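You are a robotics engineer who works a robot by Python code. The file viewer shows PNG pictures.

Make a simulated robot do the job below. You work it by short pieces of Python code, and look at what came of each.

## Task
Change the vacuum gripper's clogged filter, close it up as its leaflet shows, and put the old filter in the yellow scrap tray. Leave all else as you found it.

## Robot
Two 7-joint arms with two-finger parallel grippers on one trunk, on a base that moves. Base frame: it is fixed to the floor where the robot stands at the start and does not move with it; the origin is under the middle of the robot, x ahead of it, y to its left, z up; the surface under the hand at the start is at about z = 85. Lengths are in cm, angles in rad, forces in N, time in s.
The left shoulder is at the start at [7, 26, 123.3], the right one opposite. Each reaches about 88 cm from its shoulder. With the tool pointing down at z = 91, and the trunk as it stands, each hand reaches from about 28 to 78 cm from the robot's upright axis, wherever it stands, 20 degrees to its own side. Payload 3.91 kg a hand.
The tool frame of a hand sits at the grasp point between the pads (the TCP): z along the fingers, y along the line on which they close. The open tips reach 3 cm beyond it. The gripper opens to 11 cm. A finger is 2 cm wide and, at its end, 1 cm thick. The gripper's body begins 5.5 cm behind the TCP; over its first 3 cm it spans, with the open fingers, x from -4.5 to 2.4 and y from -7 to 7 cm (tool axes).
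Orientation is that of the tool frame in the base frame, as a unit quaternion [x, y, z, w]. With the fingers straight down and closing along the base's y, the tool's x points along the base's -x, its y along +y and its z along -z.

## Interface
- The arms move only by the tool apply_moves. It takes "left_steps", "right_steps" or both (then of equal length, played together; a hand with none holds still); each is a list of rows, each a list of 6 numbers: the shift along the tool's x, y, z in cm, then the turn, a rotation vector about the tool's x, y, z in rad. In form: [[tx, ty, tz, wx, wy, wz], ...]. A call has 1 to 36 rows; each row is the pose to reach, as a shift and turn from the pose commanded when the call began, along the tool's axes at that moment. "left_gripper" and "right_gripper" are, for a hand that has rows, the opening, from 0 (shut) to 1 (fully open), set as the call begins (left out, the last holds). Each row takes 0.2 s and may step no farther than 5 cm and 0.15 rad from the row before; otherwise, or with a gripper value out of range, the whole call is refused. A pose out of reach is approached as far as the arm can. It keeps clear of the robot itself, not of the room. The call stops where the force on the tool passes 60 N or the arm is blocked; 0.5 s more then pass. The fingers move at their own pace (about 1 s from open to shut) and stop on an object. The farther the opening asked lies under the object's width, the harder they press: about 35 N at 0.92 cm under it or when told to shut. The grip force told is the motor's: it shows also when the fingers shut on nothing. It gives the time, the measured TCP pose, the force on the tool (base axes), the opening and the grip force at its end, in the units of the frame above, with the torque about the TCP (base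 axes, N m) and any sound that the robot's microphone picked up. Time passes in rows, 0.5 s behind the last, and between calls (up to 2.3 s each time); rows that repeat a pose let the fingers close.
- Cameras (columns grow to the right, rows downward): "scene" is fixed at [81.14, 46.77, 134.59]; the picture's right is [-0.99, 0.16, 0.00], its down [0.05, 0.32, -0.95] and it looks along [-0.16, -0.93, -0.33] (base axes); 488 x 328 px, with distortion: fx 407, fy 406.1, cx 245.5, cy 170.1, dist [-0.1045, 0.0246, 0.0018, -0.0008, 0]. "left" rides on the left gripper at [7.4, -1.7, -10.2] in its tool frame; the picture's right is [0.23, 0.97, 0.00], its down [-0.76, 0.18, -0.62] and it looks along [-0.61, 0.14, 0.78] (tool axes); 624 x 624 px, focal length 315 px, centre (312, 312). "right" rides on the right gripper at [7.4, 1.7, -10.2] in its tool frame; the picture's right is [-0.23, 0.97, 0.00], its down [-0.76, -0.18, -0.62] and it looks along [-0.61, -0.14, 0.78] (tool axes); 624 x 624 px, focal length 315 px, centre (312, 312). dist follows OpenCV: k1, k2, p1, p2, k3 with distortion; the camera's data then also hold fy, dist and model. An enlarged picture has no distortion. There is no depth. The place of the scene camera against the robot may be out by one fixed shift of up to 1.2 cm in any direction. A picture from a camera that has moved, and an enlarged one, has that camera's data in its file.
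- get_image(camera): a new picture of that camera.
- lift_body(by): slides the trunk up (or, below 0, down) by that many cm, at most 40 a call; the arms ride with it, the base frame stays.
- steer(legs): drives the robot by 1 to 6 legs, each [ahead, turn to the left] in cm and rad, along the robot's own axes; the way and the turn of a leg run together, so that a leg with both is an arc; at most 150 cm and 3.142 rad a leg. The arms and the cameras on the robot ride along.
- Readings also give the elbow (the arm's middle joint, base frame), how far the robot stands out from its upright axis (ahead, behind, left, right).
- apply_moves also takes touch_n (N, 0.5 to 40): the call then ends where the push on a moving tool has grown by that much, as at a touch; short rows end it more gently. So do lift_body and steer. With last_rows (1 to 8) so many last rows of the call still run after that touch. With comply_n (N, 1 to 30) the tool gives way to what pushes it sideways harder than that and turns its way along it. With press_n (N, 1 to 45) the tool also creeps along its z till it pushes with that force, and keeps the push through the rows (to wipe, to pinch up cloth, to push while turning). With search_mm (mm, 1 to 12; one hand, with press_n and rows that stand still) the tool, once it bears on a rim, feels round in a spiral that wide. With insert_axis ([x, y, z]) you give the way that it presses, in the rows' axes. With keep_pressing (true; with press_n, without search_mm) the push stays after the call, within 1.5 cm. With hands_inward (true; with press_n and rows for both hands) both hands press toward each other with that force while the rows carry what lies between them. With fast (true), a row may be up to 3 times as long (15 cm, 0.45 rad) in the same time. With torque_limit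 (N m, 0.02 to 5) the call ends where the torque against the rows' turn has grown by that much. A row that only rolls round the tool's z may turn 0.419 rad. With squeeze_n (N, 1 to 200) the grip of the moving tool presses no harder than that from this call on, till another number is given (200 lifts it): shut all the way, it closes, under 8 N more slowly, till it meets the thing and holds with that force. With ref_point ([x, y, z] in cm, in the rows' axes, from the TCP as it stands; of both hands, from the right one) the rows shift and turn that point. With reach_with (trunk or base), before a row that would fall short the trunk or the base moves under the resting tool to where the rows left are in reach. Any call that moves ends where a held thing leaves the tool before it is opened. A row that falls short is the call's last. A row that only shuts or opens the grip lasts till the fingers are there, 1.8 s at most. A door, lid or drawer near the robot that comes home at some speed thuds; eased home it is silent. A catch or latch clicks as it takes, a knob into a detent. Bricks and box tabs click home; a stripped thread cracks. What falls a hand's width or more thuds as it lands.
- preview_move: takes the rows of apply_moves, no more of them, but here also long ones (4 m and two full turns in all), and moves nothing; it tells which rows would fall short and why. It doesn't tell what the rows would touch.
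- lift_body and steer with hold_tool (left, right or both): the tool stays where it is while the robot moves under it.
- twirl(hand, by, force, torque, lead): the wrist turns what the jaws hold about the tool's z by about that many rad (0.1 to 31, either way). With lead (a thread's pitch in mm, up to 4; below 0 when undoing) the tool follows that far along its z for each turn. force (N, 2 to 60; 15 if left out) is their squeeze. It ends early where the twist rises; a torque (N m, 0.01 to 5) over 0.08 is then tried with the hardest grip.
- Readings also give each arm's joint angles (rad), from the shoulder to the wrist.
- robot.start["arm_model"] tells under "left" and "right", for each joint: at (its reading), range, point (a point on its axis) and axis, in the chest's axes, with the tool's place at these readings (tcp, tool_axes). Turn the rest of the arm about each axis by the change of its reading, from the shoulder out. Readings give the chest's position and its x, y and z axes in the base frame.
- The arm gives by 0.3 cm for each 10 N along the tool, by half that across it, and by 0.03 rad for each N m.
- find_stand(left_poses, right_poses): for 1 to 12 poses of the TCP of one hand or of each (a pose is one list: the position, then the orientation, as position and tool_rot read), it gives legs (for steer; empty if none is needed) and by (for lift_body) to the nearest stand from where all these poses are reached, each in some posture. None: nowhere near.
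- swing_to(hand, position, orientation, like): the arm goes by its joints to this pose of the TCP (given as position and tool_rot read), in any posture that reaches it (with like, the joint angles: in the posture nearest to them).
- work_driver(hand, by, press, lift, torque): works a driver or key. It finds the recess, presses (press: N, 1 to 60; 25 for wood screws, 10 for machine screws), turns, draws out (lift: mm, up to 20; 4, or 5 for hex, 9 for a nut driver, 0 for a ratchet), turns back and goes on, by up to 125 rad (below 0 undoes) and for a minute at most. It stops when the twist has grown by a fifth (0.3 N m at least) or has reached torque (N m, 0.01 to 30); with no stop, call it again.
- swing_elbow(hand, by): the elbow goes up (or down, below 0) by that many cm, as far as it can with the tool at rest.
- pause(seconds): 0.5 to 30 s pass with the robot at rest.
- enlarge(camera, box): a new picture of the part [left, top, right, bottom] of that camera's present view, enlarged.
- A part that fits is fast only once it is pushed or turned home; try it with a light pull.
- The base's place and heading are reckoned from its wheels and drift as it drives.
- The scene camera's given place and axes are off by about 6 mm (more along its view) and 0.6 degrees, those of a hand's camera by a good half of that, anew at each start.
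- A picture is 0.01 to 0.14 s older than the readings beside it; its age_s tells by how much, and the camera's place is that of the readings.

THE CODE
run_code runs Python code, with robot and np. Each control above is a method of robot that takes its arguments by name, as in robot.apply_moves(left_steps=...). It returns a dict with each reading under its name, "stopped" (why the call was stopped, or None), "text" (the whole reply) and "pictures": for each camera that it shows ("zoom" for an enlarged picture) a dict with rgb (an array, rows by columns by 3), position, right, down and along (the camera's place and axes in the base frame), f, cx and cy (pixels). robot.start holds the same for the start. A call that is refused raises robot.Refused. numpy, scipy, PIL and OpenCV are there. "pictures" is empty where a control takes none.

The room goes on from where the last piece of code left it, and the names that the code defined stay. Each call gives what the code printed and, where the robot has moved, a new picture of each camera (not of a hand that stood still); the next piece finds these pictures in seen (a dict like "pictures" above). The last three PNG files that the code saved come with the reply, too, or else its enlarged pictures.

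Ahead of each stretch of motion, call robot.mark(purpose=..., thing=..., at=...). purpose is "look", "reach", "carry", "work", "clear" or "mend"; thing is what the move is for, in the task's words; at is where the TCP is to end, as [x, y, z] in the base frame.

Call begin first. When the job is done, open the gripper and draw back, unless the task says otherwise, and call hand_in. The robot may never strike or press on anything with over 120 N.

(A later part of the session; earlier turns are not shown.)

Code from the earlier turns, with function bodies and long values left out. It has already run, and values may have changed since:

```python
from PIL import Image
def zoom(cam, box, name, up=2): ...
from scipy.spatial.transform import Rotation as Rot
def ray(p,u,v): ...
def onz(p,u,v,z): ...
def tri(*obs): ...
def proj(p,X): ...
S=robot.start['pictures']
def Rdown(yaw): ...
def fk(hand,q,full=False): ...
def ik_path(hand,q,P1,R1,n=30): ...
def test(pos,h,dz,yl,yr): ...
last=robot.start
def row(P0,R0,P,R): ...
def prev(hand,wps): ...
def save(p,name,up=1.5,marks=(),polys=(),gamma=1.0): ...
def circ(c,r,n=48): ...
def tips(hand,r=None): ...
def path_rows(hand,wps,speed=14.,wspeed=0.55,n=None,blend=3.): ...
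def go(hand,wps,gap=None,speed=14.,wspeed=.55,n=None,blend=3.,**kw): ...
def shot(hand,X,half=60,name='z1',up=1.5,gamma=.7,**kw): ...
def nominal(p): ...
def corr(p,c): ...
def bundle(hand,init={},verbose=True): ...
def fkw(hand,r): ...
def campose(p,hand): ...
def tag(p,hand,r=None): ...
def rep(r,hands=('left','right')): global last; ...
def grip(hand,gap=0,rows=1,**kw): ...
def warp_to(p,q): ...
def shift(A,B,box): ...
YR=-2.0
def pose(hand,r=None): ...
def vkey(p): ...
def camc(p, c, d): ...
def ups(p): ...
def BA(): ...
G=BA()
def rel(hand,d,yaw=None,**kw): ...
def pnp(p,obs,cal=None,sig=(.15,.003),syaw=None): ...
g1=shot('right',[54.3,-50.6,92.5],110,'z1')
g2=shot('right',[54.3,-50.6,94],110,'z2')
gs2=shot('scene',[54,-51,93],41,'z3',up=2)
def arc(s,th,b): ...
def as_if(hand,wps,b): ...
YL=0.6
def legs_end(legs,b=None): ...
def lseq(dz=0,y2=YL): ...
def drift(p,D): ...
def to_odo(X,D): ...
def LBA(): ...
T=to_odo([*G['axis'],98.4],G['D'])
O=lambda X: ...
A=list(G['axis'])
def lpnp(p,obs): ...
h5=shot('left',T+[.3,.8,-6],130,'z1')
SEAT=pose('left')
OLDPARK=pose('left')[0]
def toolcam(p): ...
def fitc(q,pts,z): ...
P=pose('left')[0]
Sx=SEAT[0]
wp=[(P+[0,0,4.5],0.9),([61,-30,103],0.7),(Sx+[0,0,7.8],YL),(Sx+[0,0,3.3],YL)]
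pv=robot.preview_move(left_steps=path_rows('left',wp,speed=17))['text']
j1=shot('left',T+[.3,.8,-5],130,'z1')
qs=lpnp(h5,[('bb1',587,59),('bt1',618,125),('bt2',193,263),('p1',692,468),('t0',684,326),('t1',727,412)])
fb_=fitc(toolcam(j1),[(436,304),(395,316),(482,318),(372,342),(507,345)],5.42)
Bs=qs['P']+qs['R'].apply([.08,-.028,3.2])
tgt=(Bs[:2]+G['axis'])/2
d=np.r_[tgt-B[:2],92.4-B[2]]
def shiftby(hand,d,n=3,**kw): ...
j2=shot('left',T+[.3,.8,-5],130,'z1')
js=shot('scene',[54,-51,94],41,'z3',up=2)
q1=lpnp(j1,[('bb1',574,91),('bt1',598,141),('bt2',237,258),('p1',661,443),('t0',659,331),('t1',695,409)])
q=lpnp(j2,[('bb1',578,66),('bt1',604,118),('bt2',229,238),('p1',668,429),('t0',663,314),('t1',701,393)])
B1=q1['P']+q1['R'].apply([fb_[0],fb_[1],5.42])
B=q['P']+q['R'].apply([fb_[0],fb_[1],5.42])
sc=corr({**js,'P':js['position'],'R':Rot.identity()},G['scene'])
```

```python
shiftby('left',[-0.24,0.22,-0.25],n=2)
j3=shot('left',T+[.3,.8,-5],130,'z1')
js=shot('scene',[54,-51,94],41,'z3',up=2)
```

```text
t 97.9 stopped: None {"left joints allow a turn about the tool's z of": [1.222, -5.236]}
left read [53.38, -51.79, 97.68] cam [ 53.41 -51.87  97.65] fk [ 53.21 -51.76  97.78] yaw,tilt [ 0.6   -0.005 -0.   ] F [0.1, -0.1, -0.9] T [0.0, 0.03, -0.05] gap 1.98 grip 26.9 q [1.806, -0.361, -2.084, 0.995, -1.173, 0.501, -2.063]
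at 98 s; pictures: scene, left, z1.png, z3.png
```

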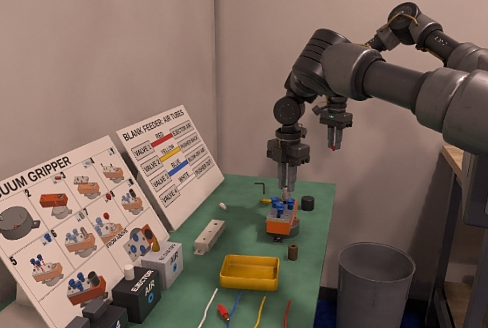

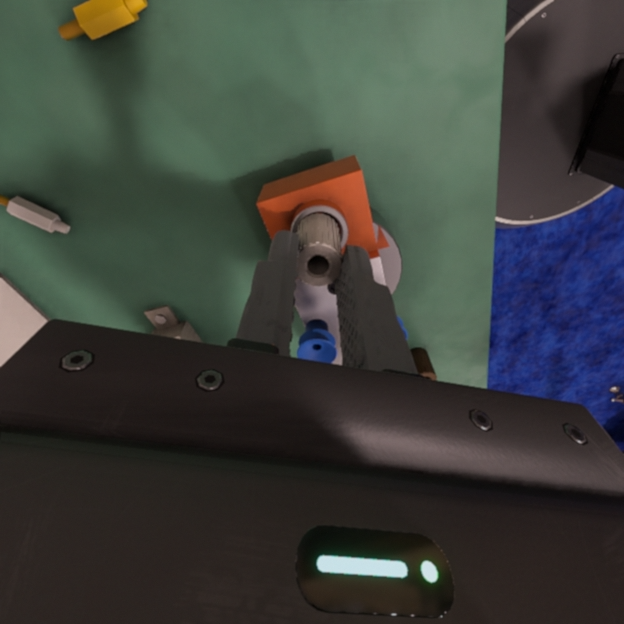

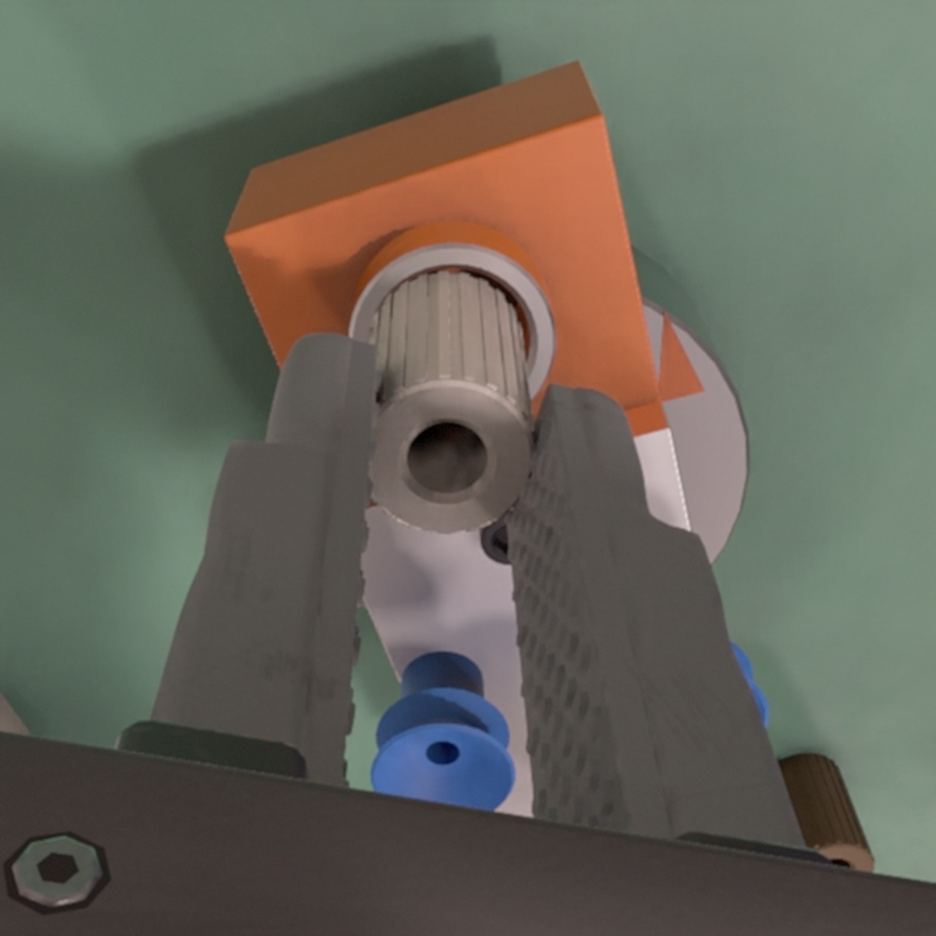

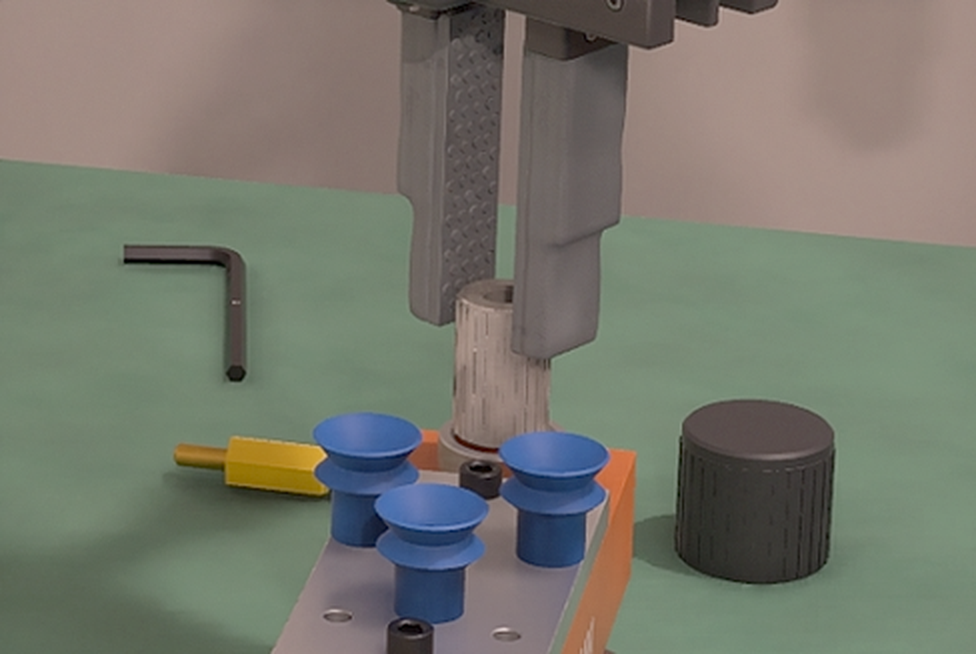

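```python
robot.mark(purpose='work',thing='new filter',at=list(Sx))
shiftby('left',[-0.02,0.08,-2.75],n=12,touch_n=12)
j4=shot('left',T+[.3,.8,-6],130,'z1')
js=shot('scene',[54,-51,93],41,'z3',up=2)
```

```text
t 100.7 stopped: None {"left joints allow a turn about the tool's z of": [1.222, -5.236]}
left read [53.32, -51.63, 95.3] cam [ 53.4  -51.71  95.36] fk [ 53.36 -51.57  95.36] yaw,tilt [ 0.601 -0.004 -0.002] F [-1.0, 1.1, 6.1] T [0.04, 0.08, -0.02] gap 1.98 grip 26.4 q [1.759, -0.361, -2.105, 0.986, -1.147, 0.469, -2.059]
at 101 s; pictures: scene, left, z1.png, z3.png
```

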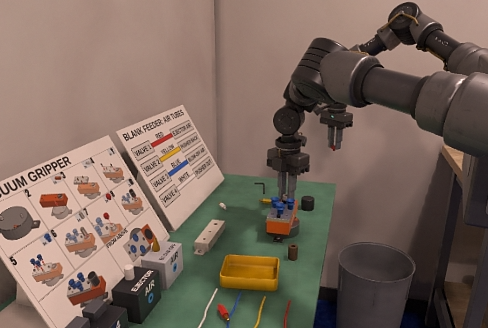

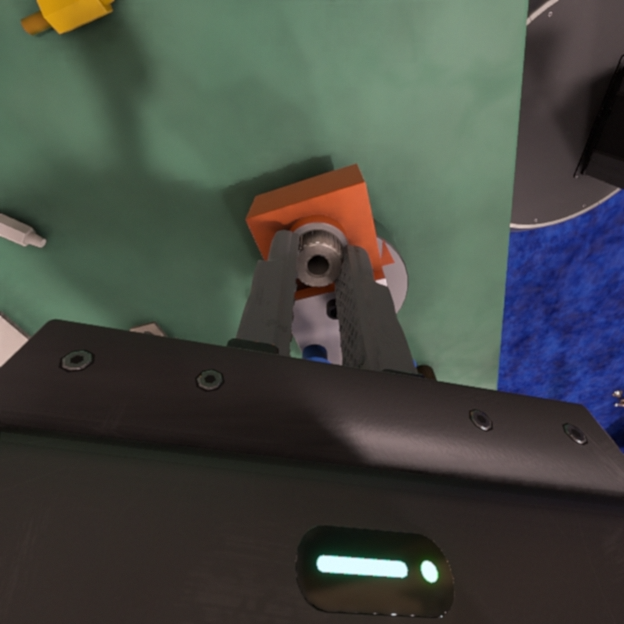

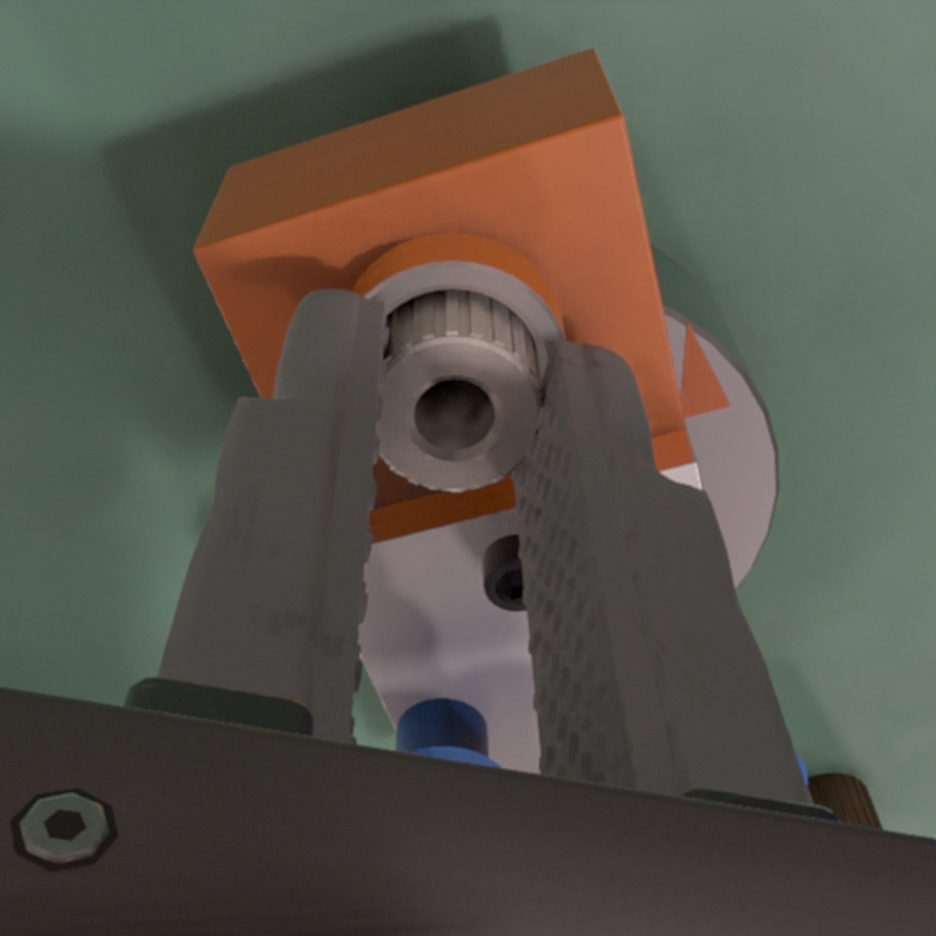

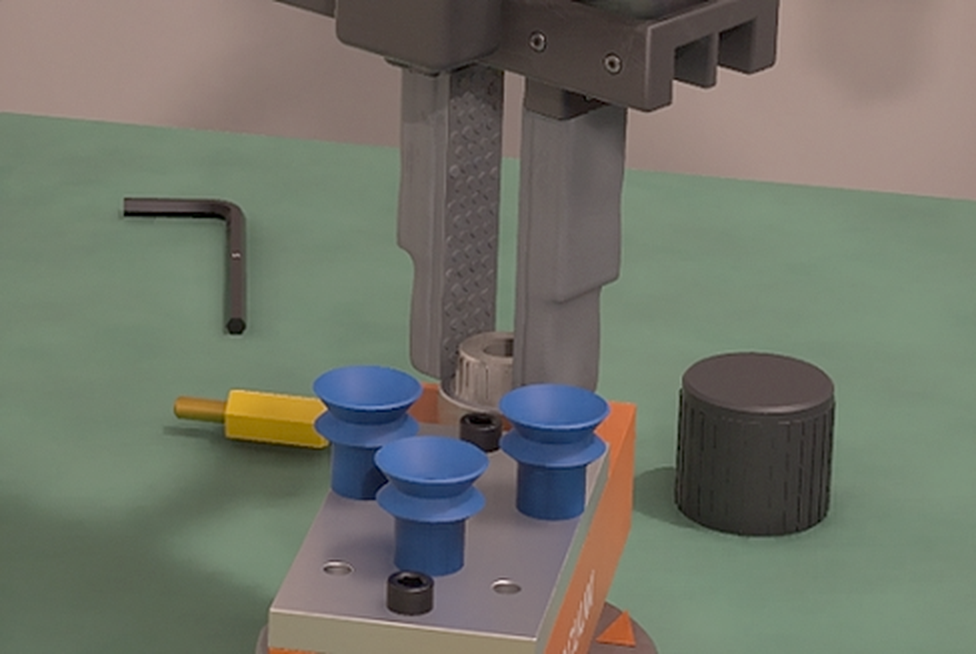

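```python
def zrows(hand,zs,**kw): return rep(robot.apply_moves(**{hand+'_steps':[[0,0,z,0,0,0] for z in zs]},**kw),(hand,))
zrows('left',[.15,.3])
ja=shot('scene',[54,-51,93],41,'z1',up=2)
zrows('left',[-.35,-.65,-.65,-.65])
jb=shot('scene',[54,-51,93],41,'z2',up=2)
def strip(ps,box,name='z3',k=5):
    x0,y0,x1,y1=box
    im=np.hstack([warp_to(p,ps[0])[y0:y1,x0:x1] for p in ps]);Image.fromarray(im).resize((im.shape[1]*k,im.shape[0]*k),Image.BICUBIC).save(name+'.png')
strip([gs2,js,ja,jb],(215,145,290,225),k=4)
```

```text
t 101.4 stopped: None {"left joints allow a turn about the tool's z of": [1.222, -5.236]}
left read [53.31, -51.6, 95.3] cam [ 53.45 -51.73  95.31] fk [ 53.29 -51.5   95.32] yaw,tilt [ 0.602 -0.005 -0.003] F [1.2, -0.9, 12.4] T [-0.01, 0.06, 0.01] gap 1.98 grip 27.0 q [1.759, -0.356, -2.1, 0.997, -1.145, 0.461, -2.054]
t 102.4 stopped: None {'left_mean force': [-0.51, -1.54, -0.63], 'right_mean force': [-0.21, 0.26, -0.1], "left joints allow a turn about the tool's z of": [1.222, -5.236]}
left read [53.34, -51.59, 95.35] cam [ 53.45 -51.71  95.37] fk [ 53.52 -51.54  95.44] yaw,tilt [ 0.601 -0.002 -0.003] F [0.2, -1.8, -1.0] T [-0.1, 0.04, -0.01] gap 1.98 grip 27.2 q [1.765, -0.354, -2.098, 1.002, -1.148, 0.463, -2.053]
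at 102 s; pictures: scene, z1.png, z2.png, z3.png
```

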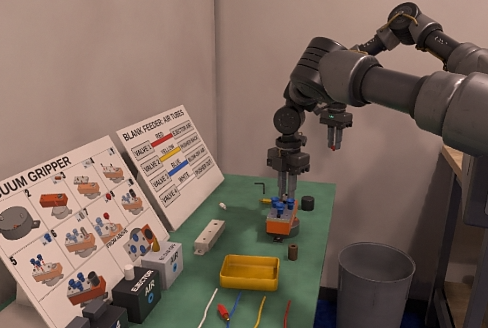

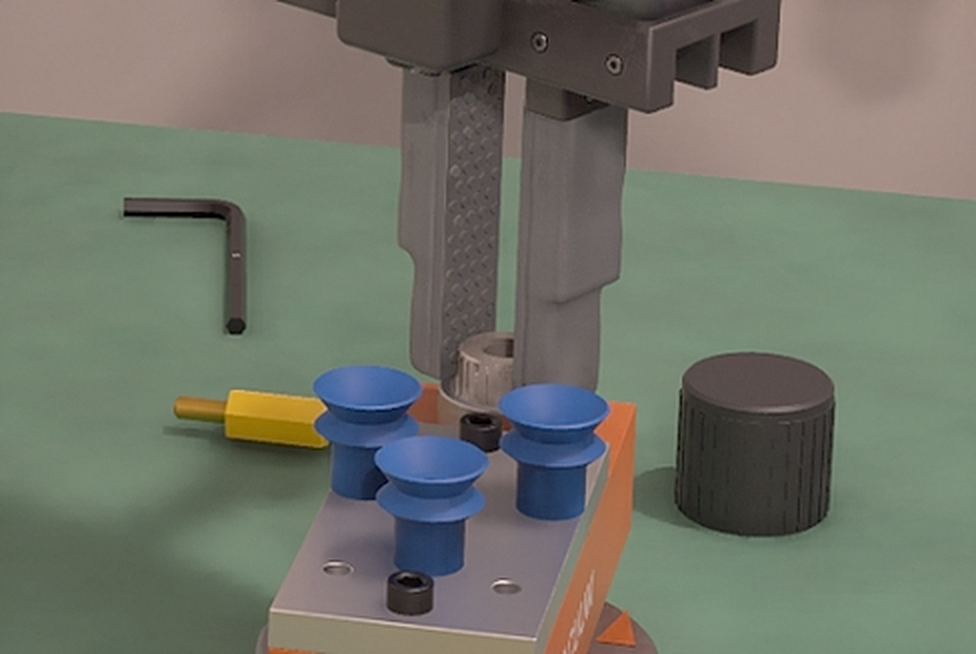

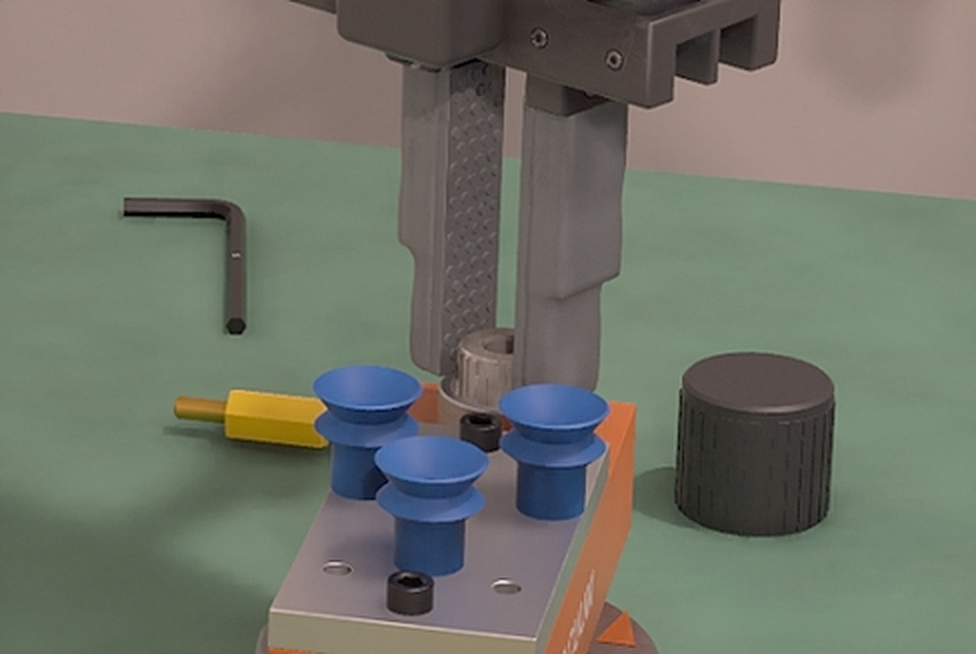

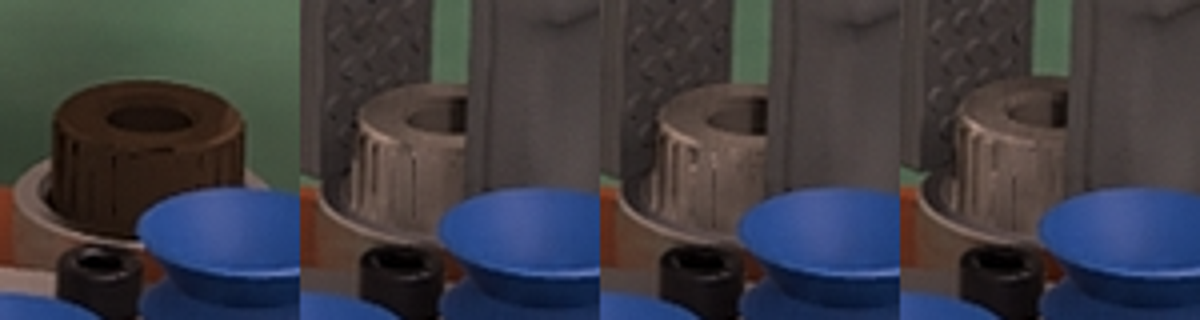

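```python
zrows('left',[-.18,-.18,-.18])
jc=shot('scene',[54,-51,93],41,'z2',up=2)
strip([gs2,ja,jb,jc],(215,145,290,225),k=4)
```

```text
t 103.0 stopped: None {'left_mean force': [-1.74, -1.86, -0.3], 'right_mean force': [-0.17, -0.26, 0.24], "left joints allow a turn about the tool's z of": [1.222, -5.236]}
left read [53.56, -51.67, 95.55] cam [ 53.56 -51.62  95.53] fk [ 53.57 -51.6   95.63] yaw,tilt [ 0.6   -0.002 -0.003] F [-1.0, -0.3, -0.7] T [-0.12, 0.04, 0.0] gap 1.98 grip 26.8 q [1.768, -0.354, -2.098, 1.0, -1.148, 0.466, -2.054]
at 103 s; pictures: scene, z2.png, z3.png
```

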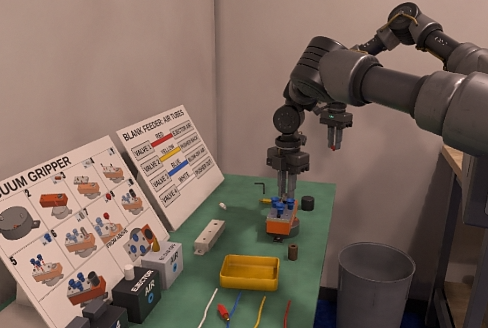

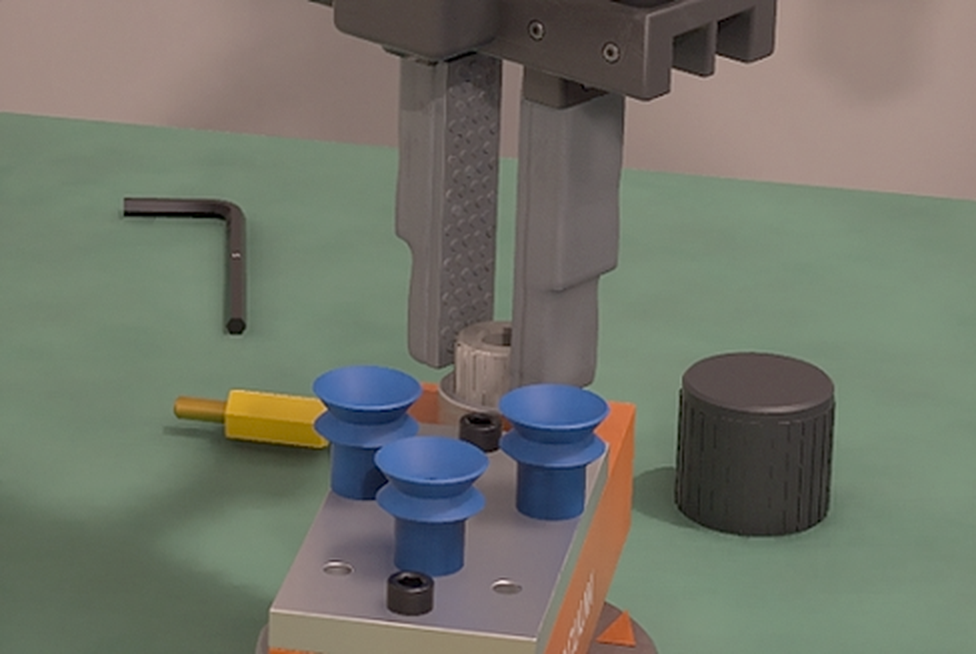

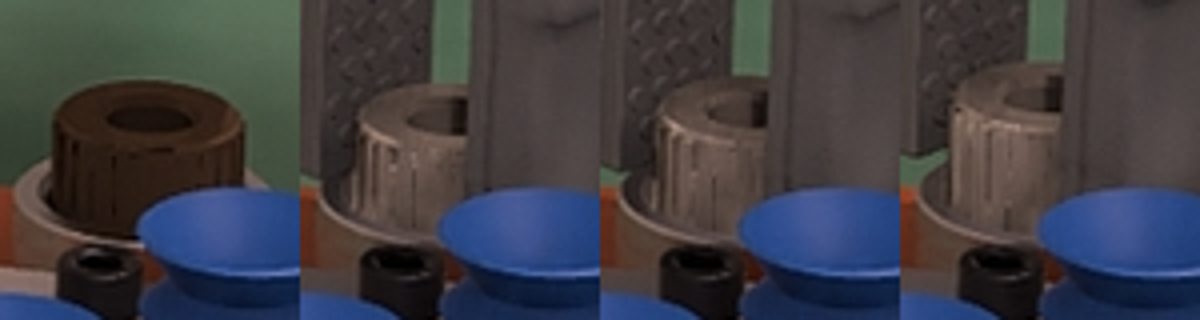

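```python
shiftby('left',[-0.08,-0.04,-1.2],n=5,touch_n=22)
jd=shot('scene',[54,-51,93],41,'z1',up=2)
jl=shot('left',T+[.3,.8,-6],60,'z1')
k=last['left_ft_force'][2]/21+0.22;print(k)
zrows('left',[-k*.5,-k,-k,-k])
je=shot('scene',[54,-51,93],41,'z2',up=2)
strip([gs2,ja,jd,je],(215,145,290,225),k=4)
```

```text
t 104.3 stopped: None {"left joints allow a turn about the tool's z of": [1.222, -5.236]}
left read [53.35, -51.56, 95.34] cam [ 53.34 -51.67  95.26] fk [ 53.46 -51.66  95.21] yaw,tilt [ 0.604 -0.008 -0.004] F [1.9, 0.4, 20.7] T [0.1, 0.02, -0.03] gap 2.0 grip 27.8 q [1.758, -0.363, -2.107, 0.988, -1.145, 0.463, -2.054]
1.2057142857142857
t 105.2 stopped: None {'left_mean force': [0.43, -0.15, -0.14], 'right_mean force': [-0.11, -0.02, -0.04], "left joints allow a turn about the tool's z of": [1.222, -5.236]}
left read [53.21, -51.61, 95.57] cam [ 53.35 -51.73  95.49] fk [ 53.15 -51.65  95.6 ] yaw,tilt [ 0.601 -0.007 -0.001] F [-0.3, -0.9, 0.0] T [-0.01, -0.03, 0.01] gap 1.96 grip 26.9 q [1.766, -0.363, -2.101, 0.997, -1.148, 0.468, -2.051]
at 105 s; pictures: scene, z1.png, z2.png, z3.png
```

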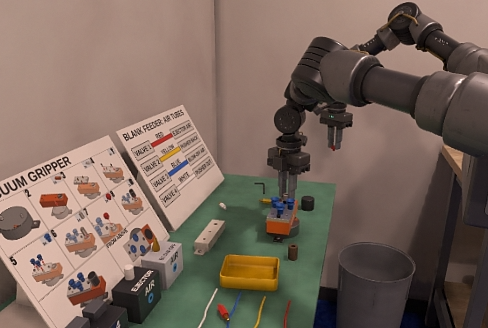

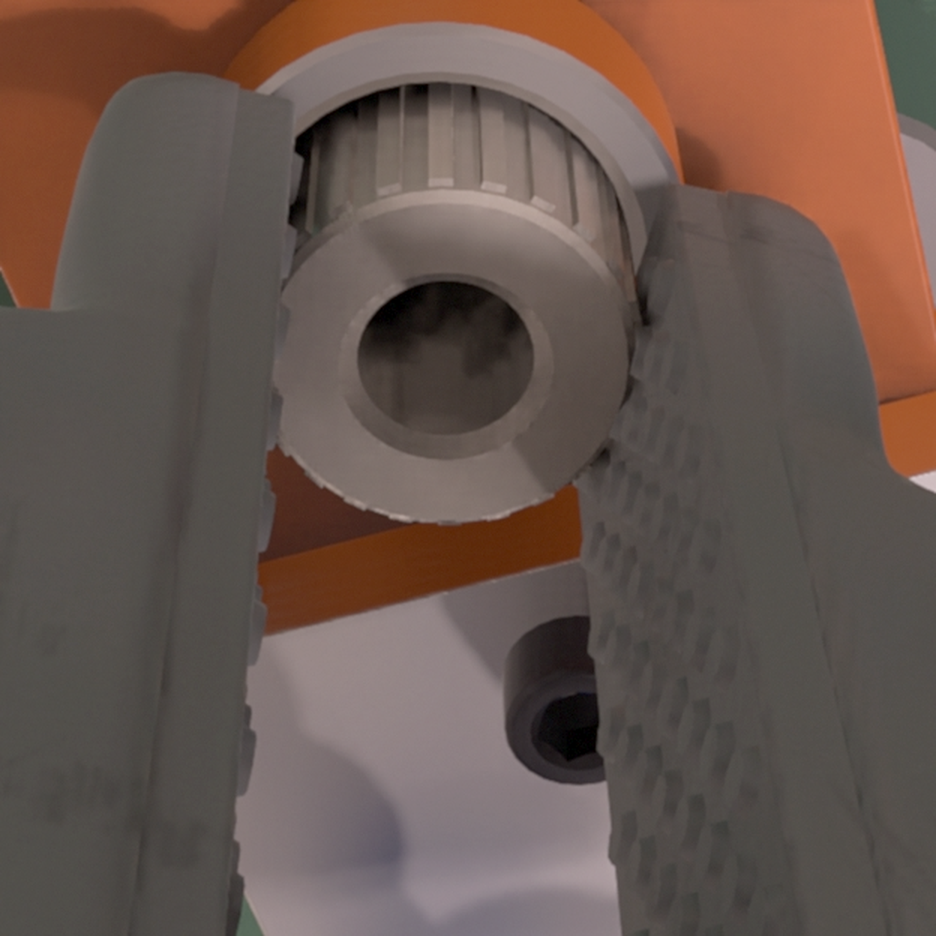

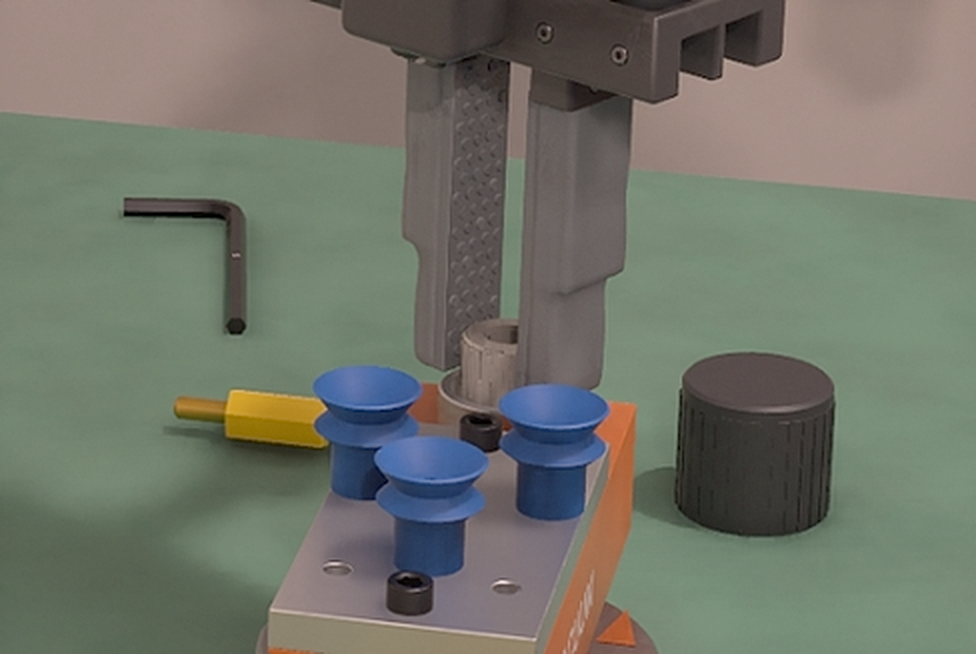

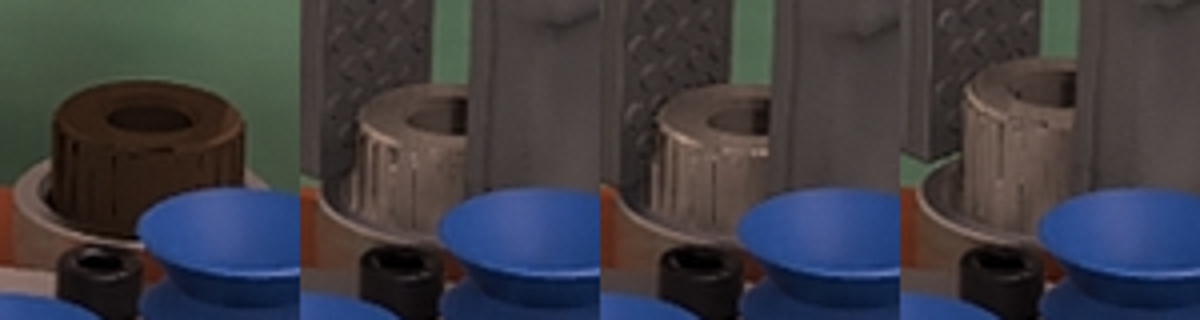

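```python
shiftby('left',[0.07,0.0,-0.45],n=2)
robot.mark(purpose='clear',thing='new filter',at=[56.5,-40,103])
grip('left',3.4)
P=pose('left')[0]
go('left',[(P+[0,0,6.5],YL),([56.5,-40.5,103],0.4)])
jf=shot('scene',[54,-51,93],41,'z2',up=2)
strip([gs2,jf],(215,145,290,225),k=6)
b=np.array(last['robot x, y, heading']);print(b)
for h in (-0.3,-0.22,-0.15):
    print(h,as_if('right',[(O(A+[99]),YR),(O(A+[95]),YR),(O([45,-59.4,98]),YR),(O([45,-59.4,89]),YR),(O(A+[103]),YR),(O(A+[95]),YR),(O(A+[95]),YR-2),(O(A+[95]),YR-4),(O(A+[95])+[2,2,0],YR-4)],[b[0],b[1],h])[:200])
```

```text
t 106.0 stopped: None {"left joints allow a turn about the tool's z of": [1.222, -5.236]}
left read [53.28, -51.76, 95.17] cam [ 53.28 -51.79  95.14] fk [ 53.21 -51.73  95.33] yaw,tilt [ 0.602 -0.005 -0.001] F [0.4, 0.3, 3.4] T [0.02, 0.0, 0.0] gap 1.96 grip 27.3 q [1.759, -0.367, -2.107, 0.986, -1.145, 0.468, -2.054]
t 106.6 stopped: None {'left_mean force': [0.42, 0.21, 1.96], 'right_mean force': [0.3, -0.02, 0.48], "left joints allow a turn about the tool's z of": [1.222, -5.236]}
left read [53.22, -51.78, 95.0] cam [ 53.2  -51.8   95.13] fk [ 53.29 -51.78  95.24] yaw,tilt [ 0.603 -0.005 -0.   ] F [0.0, -1.1, -0.7] T [-0.03, 0.01, -0.02] gap 3.39 grip 0.1 q [1.758, -0.367, -2.108, 0.984, -1.145, 0.468, -2.054]
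t 108.9 stopped: None {"left joints allow a turn about the tool's z of": [1.047, -5.061]}
left read [56.76, -40.6, 102.99] cam [ 56.86 -40.64 103.09] fk [ 56.81 -40.5  103.18] yaw,tilt [ 0.398  0.002 -0.   ] F [-0.8, 0.1, -0.6] T [-0.02, -0.01, -0.02] gap 3.39 grip 0.0 q [1.951, 0.014, -1.955, 1.599, -1.182, 0.374, -2.08]
[ 14.63  -11.44   -0.652]
-0.3 right hand would fall short: row 6, 7, 8, 9 (row 6: joint 1, 2 at its end (1 is at the shoulder); short by 1.0 cm and 0.0 rad; another posture of the arm reaches the last pose; with reach_with the rob
-0.22 right hand would fall short: row 8, 9 (row 8: joint 2, 7 at its end (1 is at the shoulder); short by 0.1 cm and 0.908 rad; another posture of the arm reaches the last pose; with reach_with the robot l
-0.15 right hand would fall short: row 8, 9 (row 8: joint 2, 7 at its end (1 is at the shoulder); short by 0.1 cm and 0.873 rad; another posture of the arm reaches the last pose; with reach_with the robot l
at 109 s; pictures: scene, left, z2.png, z3.png
```

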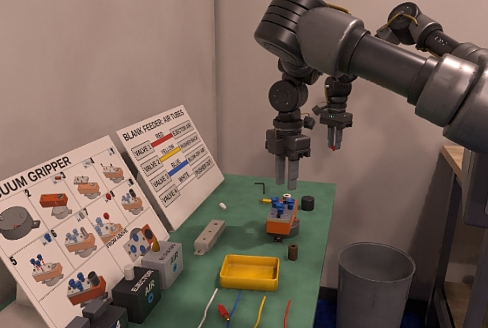

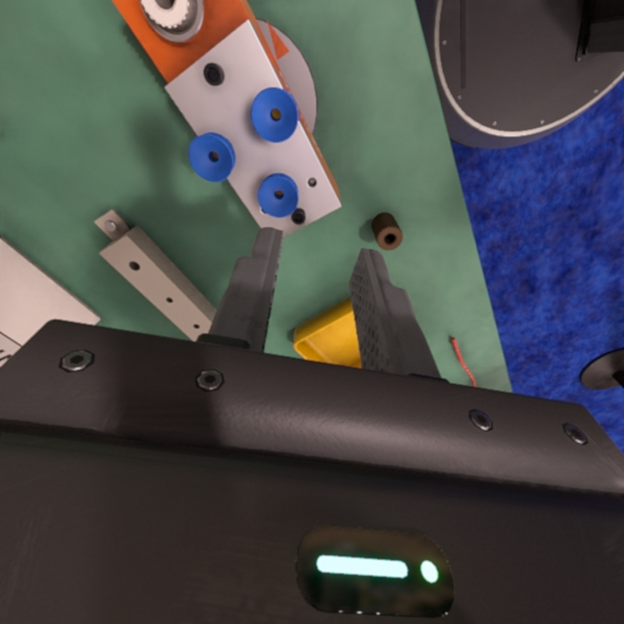

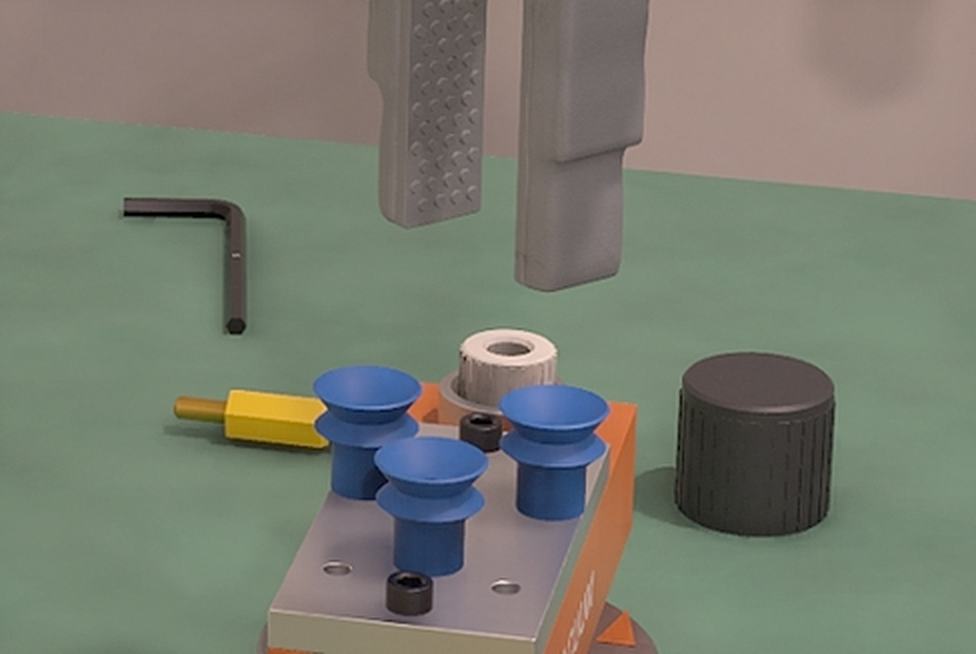

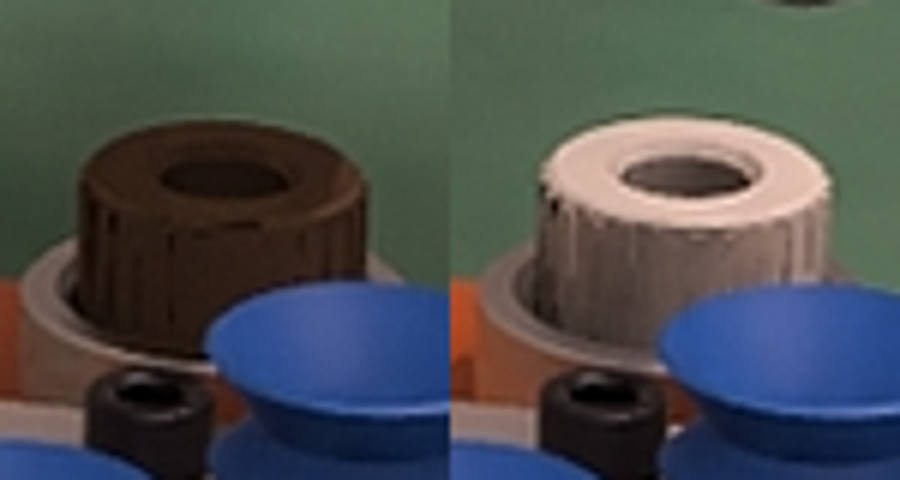

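```python
for h in (-0.26,-0.22,-0.18,-0.14,-0.1):
    print(h,'R',as_if('right',[(O(A+[99]),YR),(O(A+[95]),YR),(O([45,-59.4,98]),YR),(O([45,-59.4,89]),YR),(O(A+[103]),YR),(O(A+[95]),YR),(O(A+[95]),YR-3),(O(A+[94.5])+[1,1,0],YR-3)],[b[0],b[1],h])[:140])
    print(h,'L',as_if('left',[(OLDPARK+[0,0,5],0.8),(OLDPARK,0.8),(OLDPARK+[0,0,5],0.8),([68,-25.7,95],0.8),([68,-25.7,90.5],0.8)],[b[0],b[1],h])[:140])
```

```text
-0.26 R every row is in reach
-0.26 L every row is in reach
-0.22 R every row is in reach
-0.22 L every row is in reach
-0.18 R every row is in reach
-0.18 L every row is in reach
-0.14 R every row is in reach
-0.14 L left hand would fall short: row 1, 2, 3 (row 1: joint 2, 5 at its end (1 is at the shoulder); short by 1.1 cm and 0.0 rad; another posture o
-0.1 R every row is in reach
-0.1 L left hand would fall short: row 1, 2, 3, 4 (row 1: joint 2, 5 at its end (1 is at the shoulder); short by 3.0 cm and 0.017 rad; another post
at 109 s; pictures: scene
```

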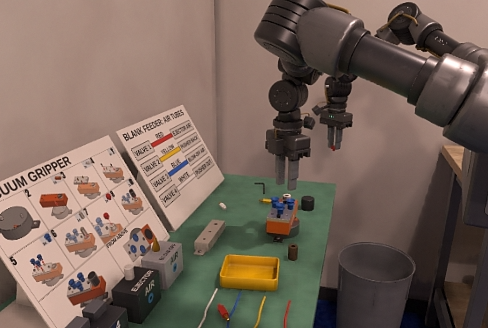

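```python
print('board corner',onz(S['scene'],224,180,85).round(0),onz(S['scene'],172,235,85).round(0))
robot.mark(purpose='carry',thing='red plug',at=list(O(A+[96.3])))
r=rep(robot.steer(legs=[[0,0.452]]));print(last['robot x, y, heading'])
tg=O(A+[98.5])
wp=[(tg+[0.3,-2,1.2],YR),(tg,YR)]
pv=robot.preview_move(right_steps=path_rows('right',wp))['text'];print(pv)
assert 'every' in pv and last['right_finger_gap']>1.8
go('right',wp)
k1=shot('right',O([54.3,-50.6,93]),110,'z1')
ks=shot('scene',[54,-51,93],41,'z3',up=2)
```

```text
board corner [ 67. -85.  85.] [ 84. -48.  85.]
t 111.0 stopped: None {}
left read [65.39, -19.42, 103.05] cam [ 65.57 -19.58 102.95] fk [ 65.23 -19.5  102.99] yaw,tilt [ 0.845  0.004 -0.002] F [-0.7, 0.3, 0.5] T [-0.03, 0.03, -0.02] gap 3.39 grip 0.1 q [1.95, 0.012, -1.955, 1.595, -1.182, 0.375, -2.082]
right read [57.19, -72.28, 99.18] cam [ 57.4  -72.2   99.12] fk [ 56.99 -72.13  99.13] yaw,tilt [-2.2    0.003 -0.006] F [1.2, 0.6, 0.4] T [0.0, 0.0, 0.02] gap 2.07 grip 21.1 q [-0.922, 2.459, 0.213, 1.525, -0.681, 0.522, -1.974]
[14.92, -10.91, -0.204]
every row is in reach
t 113.4 stopped: None {"right joints allow a turn about the tool's z of": [4.538, -1.396]}
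right read [53.08, -51.56, 98.52] cam [ 53.35 -51.65  98.5 ] fk [ 53.08 -51.52  98.44] yaw,tilt [-2.    -0.002  0.002] F [0.3, -0.9, -0.4] T [0.01, -0.01, -0.03] gap 2.07 grip 21.8 q [-0.948, 2.517, 0.599, 2.108, -0.845, 0.162, -1.62]
at 113 s; pictures: scene, right, left, z1.png, z3.png
```

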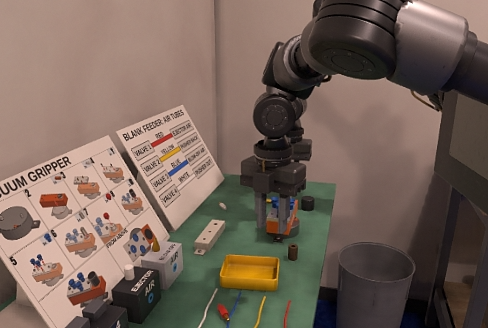

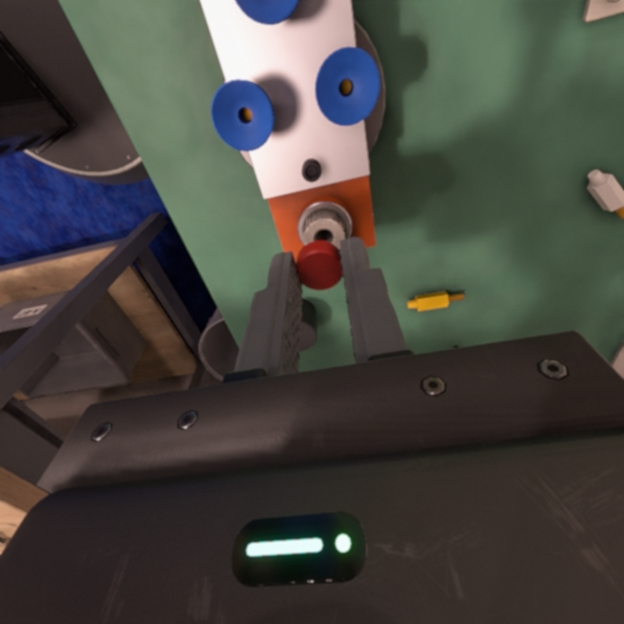

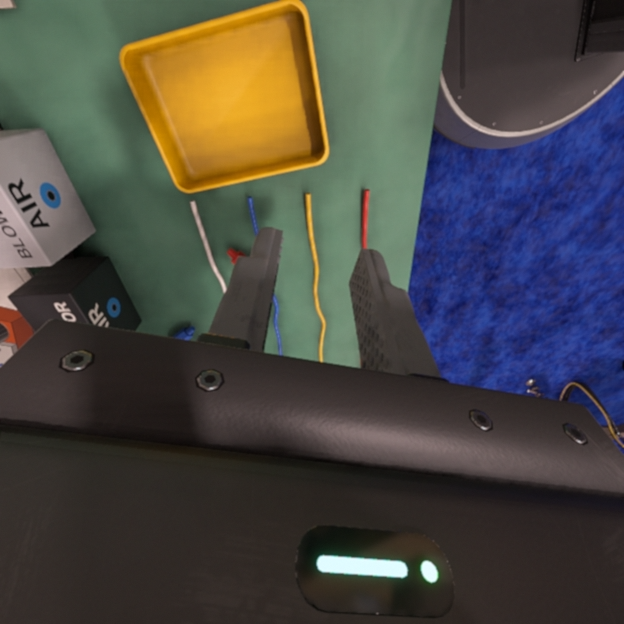

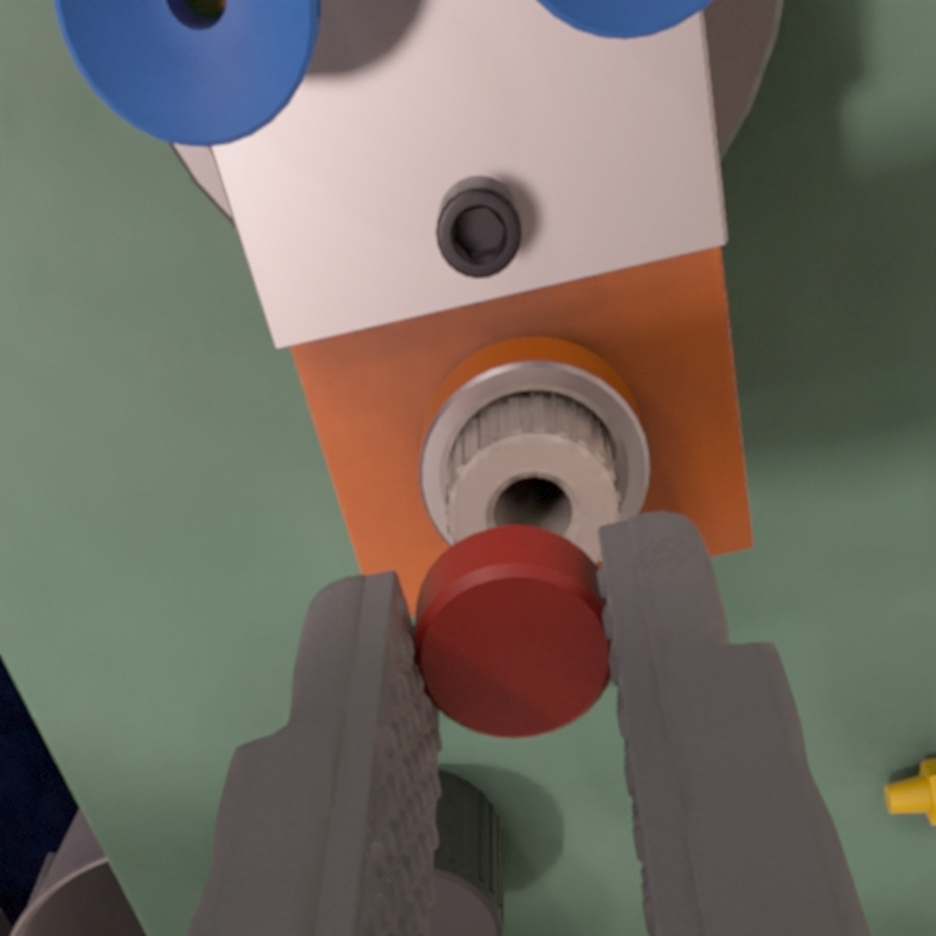

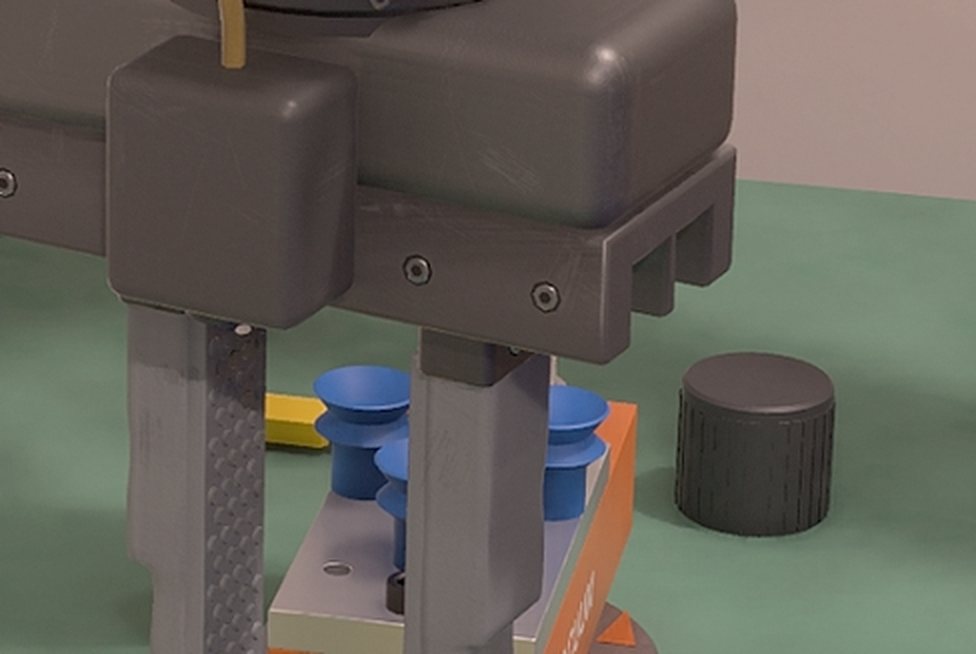

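```python
qg=pnp(g1,[('p1',242,378),('p2',741,262),('s1',463,257),('bt2',774,575)])
qk=pnp(drift(k1,G['D']),[('p1',275,350),('p2',728,243),('s1',479,232),('bt2',753,546)],sig=(.6,.003),syaw=.012)
for p,pts in ((g1,[(528,465),(470,482),(585,483),(438,517)]),(g2,[(514,519),(460,535),(575,538),(425,577)]),(k1,[(514,524),(460,540),(575,543),(425,581)])):
    print('plug bottom edge in tool',fitc(toolcam(p),pts,3.14))
for p,pts in ((g1,[(527,679),(428,588),(460,656),(595,654),(527,503)]),(g2,[(514,733),(415,642),(447,710),(582,708),(514,559)]),(k1,[(514,738),(415,646),(447,714),(582,712),(514,564)])):
    print('plug top in tool',fitc(toolcam(p),pts,2.38))
print('axis in tool when seated',qg['R'].inv().apply(np.r_[G['axis'],92.8]-qg['P']))
ft=fitc(qk,[(533,433),(480,453),(587,452),(448,505),(619,505)],93.17);fh=fitc(qk,[(533,472),(487,513),(579,513),(500,484),(566,484)],93.17);print(ft,fh)
pin_t=qg['R'].inv().apply(np.r_[G['axis'],92.4]-qg['P'])
pin=qk['P']+qk['R'].apply(pin_t);print('pin tip',pin)
```

```text
pnp P [ 53.87 -51.4   96.28] tip [ 53.86 -51.42  93.28] d [-0.196  0.003 -0.001 -0.001  0.    -0.003] max 1.3
pnp P [ 53.52 -51.44  98.47] tip [ 53.52 -51.43  95.47] d [-0.435 -0.111 -0.001 -0.001 -0.001  0.006] max 1.4
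plug bottom edge in tool [ 0.088 -0.003  1.068]
plug bottom edge in tool [0.116 0.018 1.053]
plug bottom edge in tool [0.101 0.015 1.058]
plug top in tool [ 0.003 -0.005  1.094]
plug top in tool [ 0.009 -0.013  1.083]
plug top in tool [ 0.004 -0.016  1.08 ]
axis in tool when seated [0.06728282 0.06873515 3.47658694]
[ 53.857 -51.425   1.066] [ 53.867 -51.403   0.572]
pin tip [ 53.61749929 -51.39675614  94.5890235 ]
at 113 s; pictures: none, as the robot has not moved
```

```python
shiftby('right',[0.27,-0.02,-1.2],n=3)
k2=shot('right',O([54.6,-50.6,93]),110,'z1')
```

```text
t 114.4 stopped: None {"right joints allow a turn about the tool's z of": [4.538, -1.222]}
right read [53.35, -51.63, 97.36] cam [ 53.56 -51.66  97.32] fk [ 53.4  -51.58  97.21] yaw,tilt [-2.001 -0.001  0.003] F [0.3, 0.1, -0.2] T [-0.01, 0.02, -0.01] gap 2.07 grip 21.0 q [-0.981, 2.524, 0.593, 2.087, -0.829, 0.145, -1.63]
at 114 s; pictures: scene, right, z1.png
```

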